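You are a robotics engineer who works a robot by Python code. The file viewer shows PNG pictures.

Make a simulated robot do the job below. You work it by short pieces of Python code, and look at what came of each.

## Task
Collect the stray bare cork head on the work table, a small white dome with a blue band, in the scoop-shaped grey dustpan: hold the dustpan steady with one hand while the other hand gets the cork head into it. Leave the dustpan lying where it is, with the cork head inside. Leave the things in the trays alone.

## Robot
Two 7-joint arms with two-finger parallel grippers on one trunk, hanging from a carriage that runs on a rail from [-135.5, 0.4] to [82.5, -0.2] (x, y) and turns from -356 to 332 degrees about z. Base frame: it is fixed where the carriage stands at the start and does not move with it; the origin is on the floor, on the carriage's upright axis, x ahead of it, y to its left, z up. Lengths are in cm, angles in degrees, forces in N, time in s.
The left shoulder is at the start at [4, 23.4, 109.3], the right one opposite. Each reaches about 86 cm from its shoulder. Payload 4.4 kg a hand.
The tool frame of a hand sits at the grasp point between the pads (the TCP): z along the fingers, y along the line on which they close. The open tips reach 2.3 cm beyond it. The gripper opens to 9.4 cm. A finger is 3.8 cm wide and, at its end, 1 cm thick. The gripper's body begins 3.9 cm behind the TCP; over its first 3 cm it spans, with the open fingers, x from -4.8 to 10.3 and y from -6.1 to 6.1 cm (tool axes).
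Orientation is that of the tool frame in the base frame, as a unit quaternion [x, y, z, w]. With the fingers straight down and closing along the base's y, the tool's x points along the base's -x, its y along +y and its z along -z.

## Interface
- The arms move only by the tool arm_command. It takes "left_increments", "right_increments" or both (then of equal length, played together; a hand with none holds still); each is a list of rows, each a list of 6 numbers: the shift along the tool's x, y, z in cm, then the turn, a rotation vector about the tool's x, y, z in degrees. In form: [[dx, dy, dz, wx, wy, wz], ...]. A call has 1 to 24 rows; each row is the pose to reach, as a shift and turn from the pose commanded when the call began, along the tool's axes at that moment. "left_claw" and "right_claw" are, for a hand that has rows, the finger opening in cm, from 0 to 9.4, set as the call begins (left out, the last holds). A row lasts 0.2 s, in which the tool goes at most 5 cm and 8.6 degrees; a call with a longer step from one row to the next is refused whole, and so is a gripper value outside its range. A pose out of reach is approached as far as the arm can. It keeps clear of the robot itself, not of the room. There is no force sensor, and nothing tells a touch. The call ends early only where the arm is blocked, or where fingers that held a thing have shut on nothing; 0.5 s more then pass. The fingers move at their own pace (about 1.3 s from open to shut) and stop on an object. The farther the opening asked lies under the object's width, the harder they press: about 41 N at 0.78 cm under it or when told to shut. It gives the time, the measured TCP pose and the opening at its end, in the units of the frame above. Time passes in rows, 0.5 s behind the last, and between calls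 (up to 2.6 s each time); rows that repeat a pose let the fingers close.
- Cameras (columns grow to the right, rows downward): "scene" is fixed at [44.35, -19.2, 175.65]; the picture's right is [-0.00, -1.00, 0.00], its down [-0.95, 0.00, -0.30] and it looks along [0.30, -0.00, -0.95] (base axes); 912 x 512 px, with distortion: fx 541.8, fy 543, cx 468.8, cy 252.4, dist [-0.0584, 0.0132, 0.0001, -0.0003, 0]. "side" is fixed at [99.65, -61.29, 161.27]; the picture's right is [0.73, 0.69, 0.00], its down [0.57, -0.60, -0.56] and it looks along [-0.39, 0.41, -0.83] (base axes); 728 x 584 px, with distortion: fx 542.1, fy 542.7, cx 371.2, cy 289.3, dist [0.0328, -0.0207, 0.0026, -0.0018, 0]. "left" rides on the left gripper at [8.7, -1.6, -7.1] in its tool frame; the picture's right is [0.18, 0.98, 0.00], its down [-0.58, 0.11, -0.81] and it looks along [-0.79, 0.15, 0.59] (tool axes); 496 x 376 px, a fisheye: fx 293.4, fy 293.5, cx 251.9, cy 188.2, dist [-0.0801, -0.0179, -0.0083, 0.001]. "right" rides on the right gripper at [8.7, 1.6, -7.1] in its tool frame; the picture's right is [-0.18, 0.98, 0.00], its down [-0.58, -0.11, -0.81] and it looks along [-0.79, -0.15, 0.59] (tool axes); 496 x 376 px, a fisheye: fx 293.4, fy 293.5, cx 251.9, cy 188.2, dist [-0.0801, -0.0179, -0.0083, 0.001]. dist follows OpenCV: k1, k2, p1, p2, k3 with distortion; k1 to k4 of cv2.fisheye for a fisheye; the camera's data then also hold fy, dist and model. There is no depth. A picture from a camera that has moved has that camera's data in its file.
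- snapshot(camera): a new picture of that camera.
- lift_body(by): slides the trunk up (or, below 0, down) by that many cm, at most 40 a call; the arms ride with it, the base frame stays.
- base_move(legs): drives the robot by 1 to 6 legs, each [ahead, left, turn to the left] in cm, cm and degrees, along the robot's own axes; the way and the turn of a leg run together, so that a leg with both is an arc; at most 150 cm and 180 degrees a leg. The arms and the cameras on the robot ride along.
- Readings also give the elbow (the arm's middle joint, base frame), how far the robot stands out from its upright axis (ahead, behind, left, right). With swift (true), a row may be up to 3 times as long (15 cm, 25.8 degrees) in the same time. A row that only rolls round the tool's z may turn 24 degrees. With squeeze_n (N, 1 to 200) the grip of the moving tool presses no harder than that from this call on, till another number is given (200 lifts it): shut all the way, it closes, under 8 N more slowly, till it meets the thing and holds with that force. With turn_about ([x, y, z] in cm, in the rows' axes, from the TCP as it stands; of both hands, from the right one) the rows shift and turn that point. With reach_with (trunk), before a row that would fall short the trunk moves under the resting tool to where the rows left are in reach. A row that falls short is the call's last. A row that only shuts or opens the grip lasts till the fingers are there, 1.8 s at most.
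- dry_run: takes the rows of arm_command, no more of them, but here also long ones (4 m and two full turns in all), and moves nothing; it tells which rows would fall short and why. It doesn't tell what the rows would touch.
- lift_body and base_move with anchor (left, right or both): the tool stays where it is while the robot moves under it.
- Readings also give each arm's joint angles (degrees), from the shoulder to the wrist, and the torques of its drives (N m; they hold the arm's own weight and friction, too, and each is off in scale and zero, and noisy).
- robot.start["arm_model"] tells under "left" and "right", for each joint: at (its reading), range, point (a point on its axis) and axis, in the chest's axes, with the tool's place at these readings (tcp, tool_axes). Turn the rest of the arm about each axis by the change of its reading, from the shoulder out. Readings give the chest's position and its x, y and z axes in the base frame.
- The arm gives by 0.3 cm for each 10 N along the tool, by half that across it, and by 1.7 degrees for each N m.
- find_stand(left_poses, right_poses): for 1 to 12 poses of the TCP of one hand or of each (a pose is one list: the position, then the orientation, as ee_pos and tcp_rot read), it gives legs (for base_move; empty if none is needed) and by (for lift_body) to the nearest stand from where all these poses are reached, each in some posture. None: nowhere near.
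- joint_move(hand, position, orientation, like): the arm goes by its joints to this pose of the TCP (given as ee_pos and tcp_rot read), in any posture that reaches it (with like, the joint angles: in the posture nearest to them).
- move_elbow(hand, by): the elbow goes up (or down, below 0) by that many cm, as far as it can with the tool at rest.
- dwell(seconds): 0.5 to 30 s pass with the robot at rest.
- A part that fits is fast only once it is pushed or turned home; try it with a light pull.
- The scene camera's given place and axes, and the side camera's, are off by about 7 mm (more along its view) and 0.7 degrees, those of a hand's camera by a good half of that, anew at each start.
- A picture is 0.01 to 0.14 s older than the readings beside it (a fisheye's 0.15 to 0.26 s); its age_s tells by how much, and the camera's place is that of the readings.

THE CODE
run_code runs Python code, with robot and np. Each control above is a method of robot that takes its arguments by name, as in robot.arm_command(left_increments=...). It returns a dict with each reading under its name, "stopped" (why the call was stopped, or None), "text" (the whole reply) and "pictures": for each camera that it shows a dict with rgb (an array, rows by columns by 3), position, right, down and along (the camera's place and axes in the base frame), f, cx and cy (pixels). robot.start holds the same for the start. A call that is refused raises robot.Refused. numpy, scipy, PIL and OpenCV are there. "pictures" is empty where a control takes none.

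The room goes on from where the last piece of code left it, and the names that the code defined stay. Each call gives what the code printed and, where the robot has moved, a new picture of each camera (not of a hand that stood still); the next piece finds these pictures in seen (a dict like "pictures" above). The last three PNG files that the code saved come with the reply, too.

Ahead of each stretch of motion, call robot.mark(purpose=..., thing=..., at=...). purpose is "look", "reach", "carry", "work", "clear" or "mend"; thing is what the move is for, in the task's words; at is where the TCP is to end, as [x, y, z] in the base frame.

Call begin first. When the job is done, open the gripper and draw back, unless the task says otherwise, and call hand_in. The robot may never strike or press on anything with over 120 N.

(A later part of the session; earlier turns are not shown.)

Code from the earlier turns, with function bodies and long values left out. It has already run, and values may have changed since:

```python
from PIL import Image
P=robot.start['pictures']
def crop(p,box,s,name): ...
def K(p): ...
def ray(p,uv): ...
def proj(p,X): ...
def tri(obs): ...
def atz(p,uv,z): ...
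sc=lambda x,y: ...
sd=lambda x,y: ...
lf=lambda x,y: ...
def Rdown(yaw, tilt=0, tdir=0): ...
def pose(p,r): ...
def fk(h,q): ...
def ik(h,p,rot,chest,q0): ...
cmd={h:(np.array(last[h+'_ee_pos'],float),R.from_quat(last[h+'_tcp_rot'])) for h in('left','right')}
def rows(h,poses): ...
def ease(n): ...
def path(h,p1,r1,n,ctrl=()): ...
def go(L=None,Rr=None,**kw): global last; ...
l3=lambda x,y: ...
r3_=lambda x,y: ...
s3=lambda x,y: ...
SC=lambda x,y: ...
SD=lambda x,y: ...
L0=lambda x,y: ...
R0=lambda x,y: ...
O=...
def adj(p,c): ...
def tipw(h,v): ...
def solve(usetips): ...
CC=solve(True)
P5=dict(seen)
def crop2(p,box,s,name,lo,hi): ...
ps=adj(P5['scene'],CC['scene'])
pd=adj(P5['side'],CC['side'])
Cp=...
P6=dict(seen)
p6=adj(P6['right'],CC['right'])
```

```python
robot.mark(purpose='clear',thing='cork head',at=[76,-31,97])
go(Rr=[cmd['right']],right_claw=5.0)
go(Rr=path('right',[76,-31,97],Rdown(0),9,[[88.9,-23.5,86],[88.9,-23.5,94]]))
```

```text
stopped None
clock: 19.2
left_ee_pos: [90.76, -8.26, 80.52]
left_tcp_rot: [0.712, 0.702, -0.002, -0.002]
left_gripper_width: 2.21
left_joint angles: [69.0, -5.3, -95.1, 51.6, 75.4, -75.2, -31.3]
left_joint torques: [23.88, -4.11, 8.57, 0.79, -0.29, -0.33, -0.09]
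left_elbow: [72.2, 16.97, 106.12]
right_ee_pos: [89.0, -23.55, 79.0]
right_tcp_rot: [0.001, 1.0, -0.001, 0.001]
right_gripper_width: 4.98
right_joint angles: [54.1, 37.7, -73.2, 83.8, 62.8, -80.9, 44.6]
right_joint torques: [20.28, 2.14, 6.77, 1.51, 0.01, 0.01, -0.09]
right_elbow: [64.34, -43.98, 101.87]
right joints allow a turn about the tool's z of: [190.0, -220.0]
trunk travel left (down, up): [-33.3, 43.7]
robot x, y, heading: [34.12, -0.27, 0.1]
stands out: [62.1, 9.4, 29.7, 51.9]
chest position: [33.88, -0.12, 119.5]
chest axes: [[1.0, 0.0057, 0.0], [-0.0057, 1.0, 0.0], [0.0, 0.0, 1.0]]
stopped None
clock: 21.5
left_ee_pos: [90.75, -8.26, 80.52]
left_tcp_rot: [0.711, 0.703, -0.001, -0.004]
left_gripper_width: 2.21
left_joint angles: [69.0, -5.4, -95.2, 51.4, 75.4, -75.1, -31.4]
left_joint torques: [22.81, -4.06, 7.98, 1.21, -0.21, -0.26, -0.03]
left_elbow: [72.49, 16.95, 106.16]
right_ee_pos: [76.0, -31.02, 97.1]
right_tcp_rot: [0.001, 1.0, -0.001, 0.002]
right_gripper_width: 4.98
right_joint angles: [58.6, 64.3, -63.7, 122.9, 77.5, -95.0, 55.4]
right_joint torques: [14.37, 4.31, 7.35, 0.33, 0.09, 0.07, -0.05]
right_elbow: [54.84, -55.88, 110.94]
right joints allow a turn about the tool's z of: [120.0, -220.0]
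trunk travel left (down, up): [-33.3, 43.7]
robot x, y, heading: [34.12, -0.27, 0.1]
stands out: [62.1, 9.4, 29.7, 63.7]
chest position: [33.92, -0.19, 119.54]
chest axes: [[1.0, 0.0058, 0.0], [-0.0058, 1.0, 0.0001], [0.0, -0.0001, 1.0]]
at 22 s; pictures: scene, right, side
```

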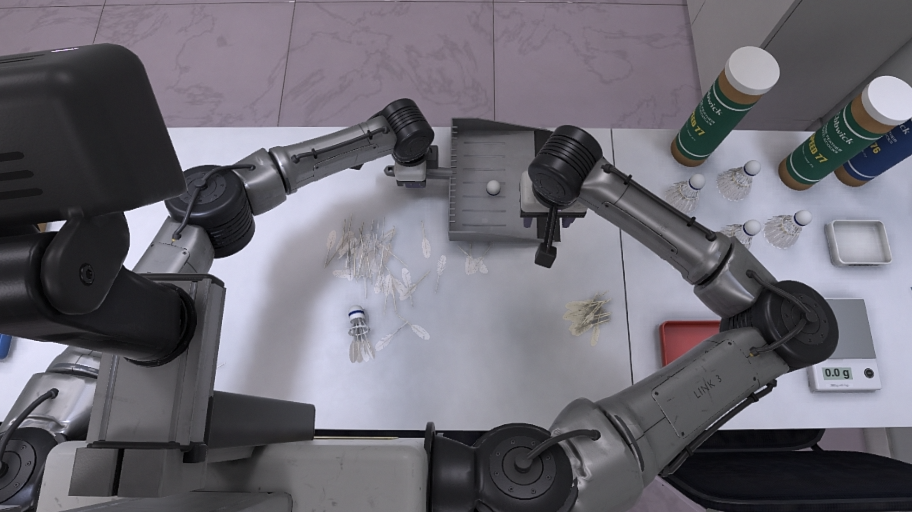

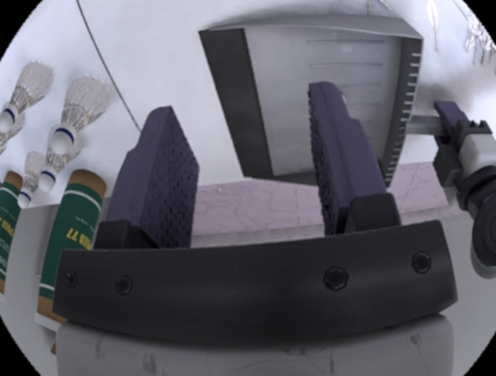

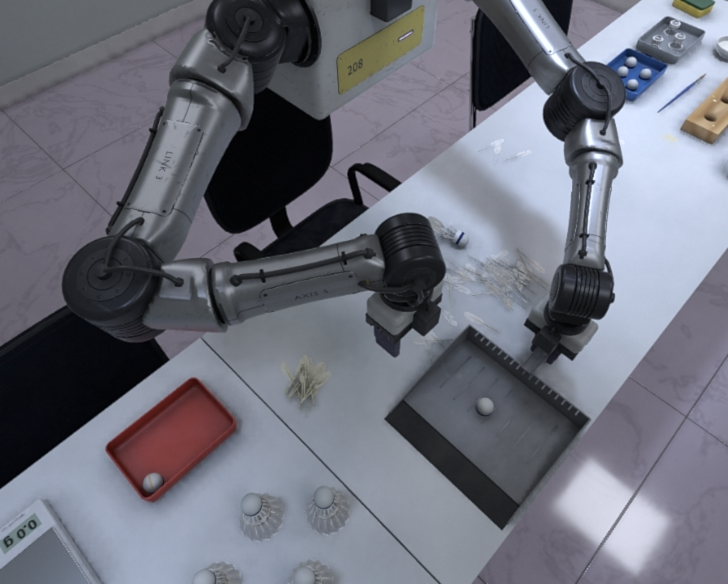

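```python
robot.mark(purpose='clear',thing='grey dustpan',at=[82,-1,98])
go(L=[cmd['left']],left_claw=6.0)
go(L=path('left',[82,-1,98],cmd['left'][1],8,[[90.65,-8.3,87],[90.65,-8.3,94]]))
a=robot.snapshot(camera='scene')['pictures']['scene'];b=robot.snapshot(camera='side')['pictures']['side']
im=np.hstack([P['side']['rgb'][300:540,370:610],b['rgb'][300:540,370:610]])
Image.fromarray(im).resize((1440,720),Image.LANCZOS).save('a.png')
```

```text
stopped None
clock: 22.6
left_ee_pos: [90.72, -8.27, 80.52]
left_tcp_rot: [0.711, 0.703, 0.001, 0.0]
left_gripper_width: 5.98
left_joint angles: [69.0, -5.2, -95.3, 52.0, 74.9, -74.8, -30.9]
left_joint torques: [23.87, -3.22, 8.06, 1.4, -0.34, -0.16, 0.04]
left_elbow: [72.44, 17.04, 106.27]
right_ee_pos: [76.03, -31.02, 97.09]
right_tcp_rot: [0.001, 1.0, -0.001, 0.001]
right_gripper_width: 4.98
right_joint angles: [58.6, 64.2, -63.7, 122.8, 77.6, -95.1, 55.4]
right_joint torques: [14.14, 3.64, 7.01, 0.25, -0.01, 0.08, -0.02]
right_elbow: [54.93, -55.93, 110.86]
left joints allow a turn about the tool's z of: [140.0, -210.0]
trunk travel left (down, up): [-33.3, 43.7]
robot x, y, heading: [34.12, -0.27, 0.1]
stands out: [61.9, 9.4, 29.7, 63.7]
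chest position: [33.92, -0.2, 119.54]
chest axes: [[1.0, 0.0057, 0.0], [-0.0057, 1.0, 0.0], [0.0, 0.0, 1.0]]
stopped None
clock: 24.7
left_ee_pos: [82.03, -1.01, 98.03]
left_tcp_rot: [0.712, 0.703, 0.002, 0.002]
left_gripper_width: 5.98
left_joint angles: [83.0, 15.9, -89.8, 98.2, 82.8, -89.3, -8.7]
left_joint torques: [22.11, -1.27, 10.45, -0.1, -0.12, -0.32, 0.0]
left_elbow: [74.33, 30.66, 114.97]
right_ee_pos: [76.02, -31.02, 97.08]
right_tcp_rot: [0.001, 1.0, -0.001, 0.001]
right_gripper_width: 4.98
right_joint angles: [59.7, 64.5, -64.9, 122.8, 77.9, -94.6, 55.5]
right_joint torques: [14.61, 4.31, 7.12, 0.08, -0.08, -0.04, -0.03]
right_elbow: [54.93, -56.25, 111.38]
left joints allow a turn about the tool's z of: [160.0, -190.0]
trunk travel left (down, up): [-33.3, 43.7]
robot x, y, heading: [34.12, -0.27, 0.1]
stands out: [52.9, 9.4, 36.3, 63.7]
chest position: [34.01, 0.0, 119.56]
chest axes: [[1.0, 0.0057, -0.0001], [-0.0057, 1.0, 0.0], [0.0001, 0.0, 1.0]]
at 25 s; pictures: scene, left, side, a.png
```

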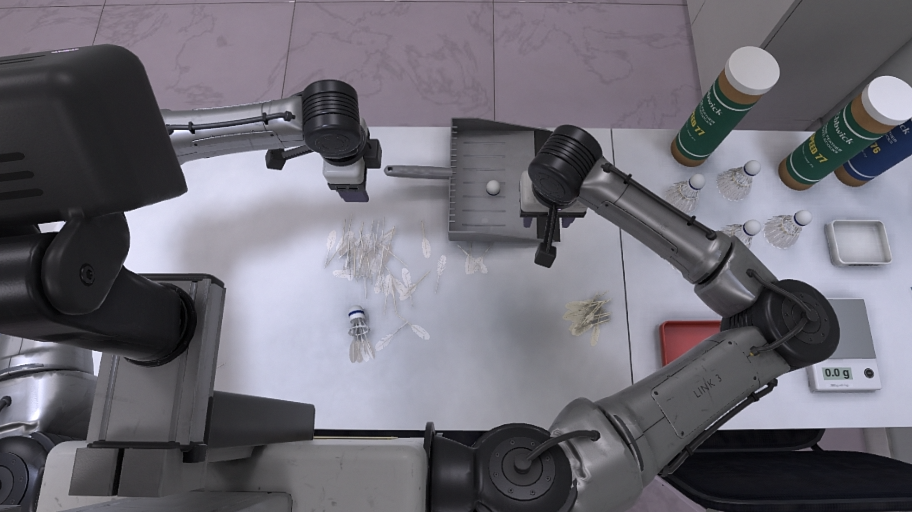

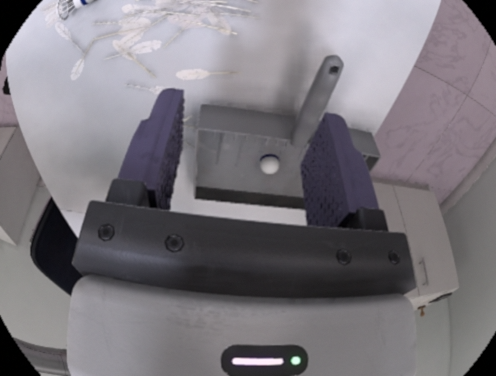

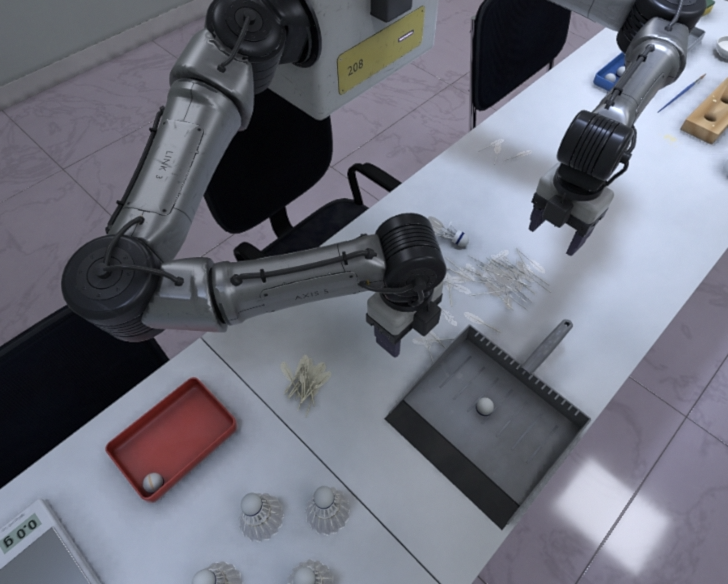

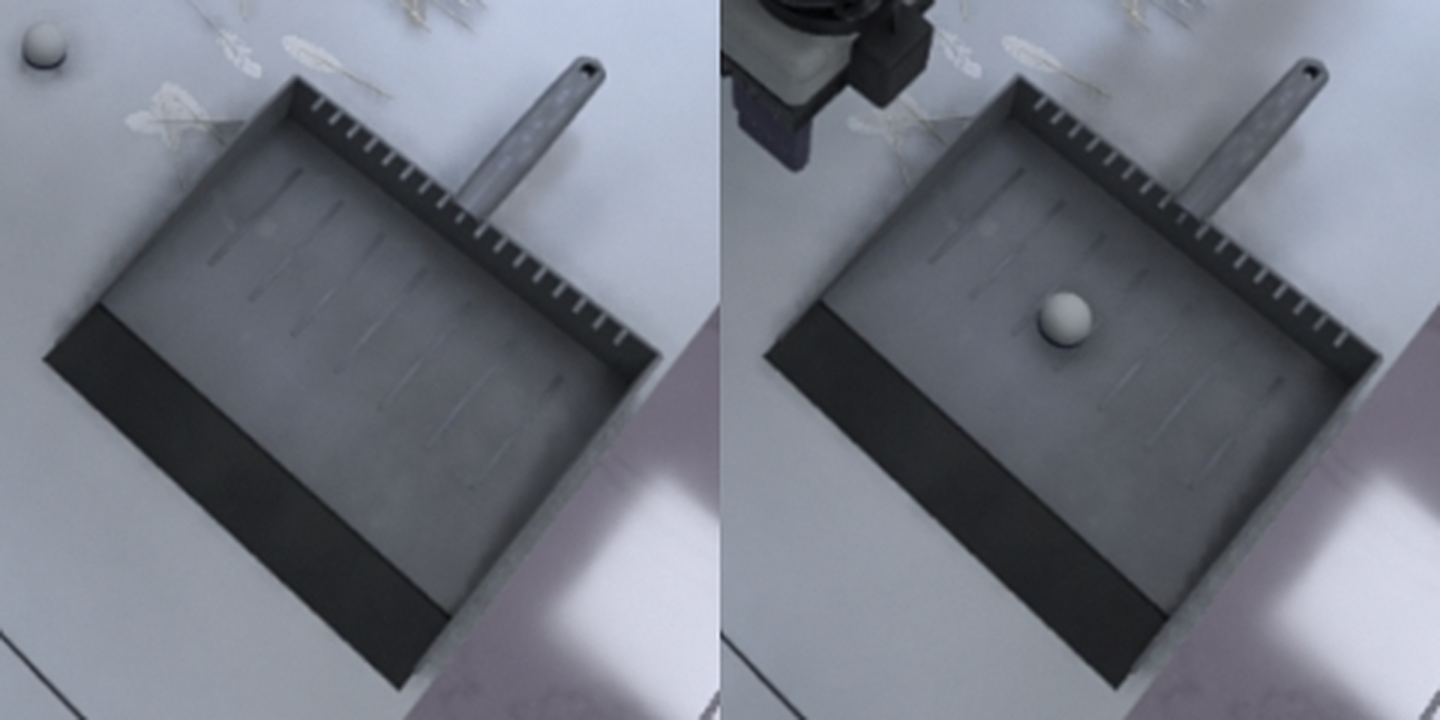

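Request:
hand_in()

```text
Handed in.
```

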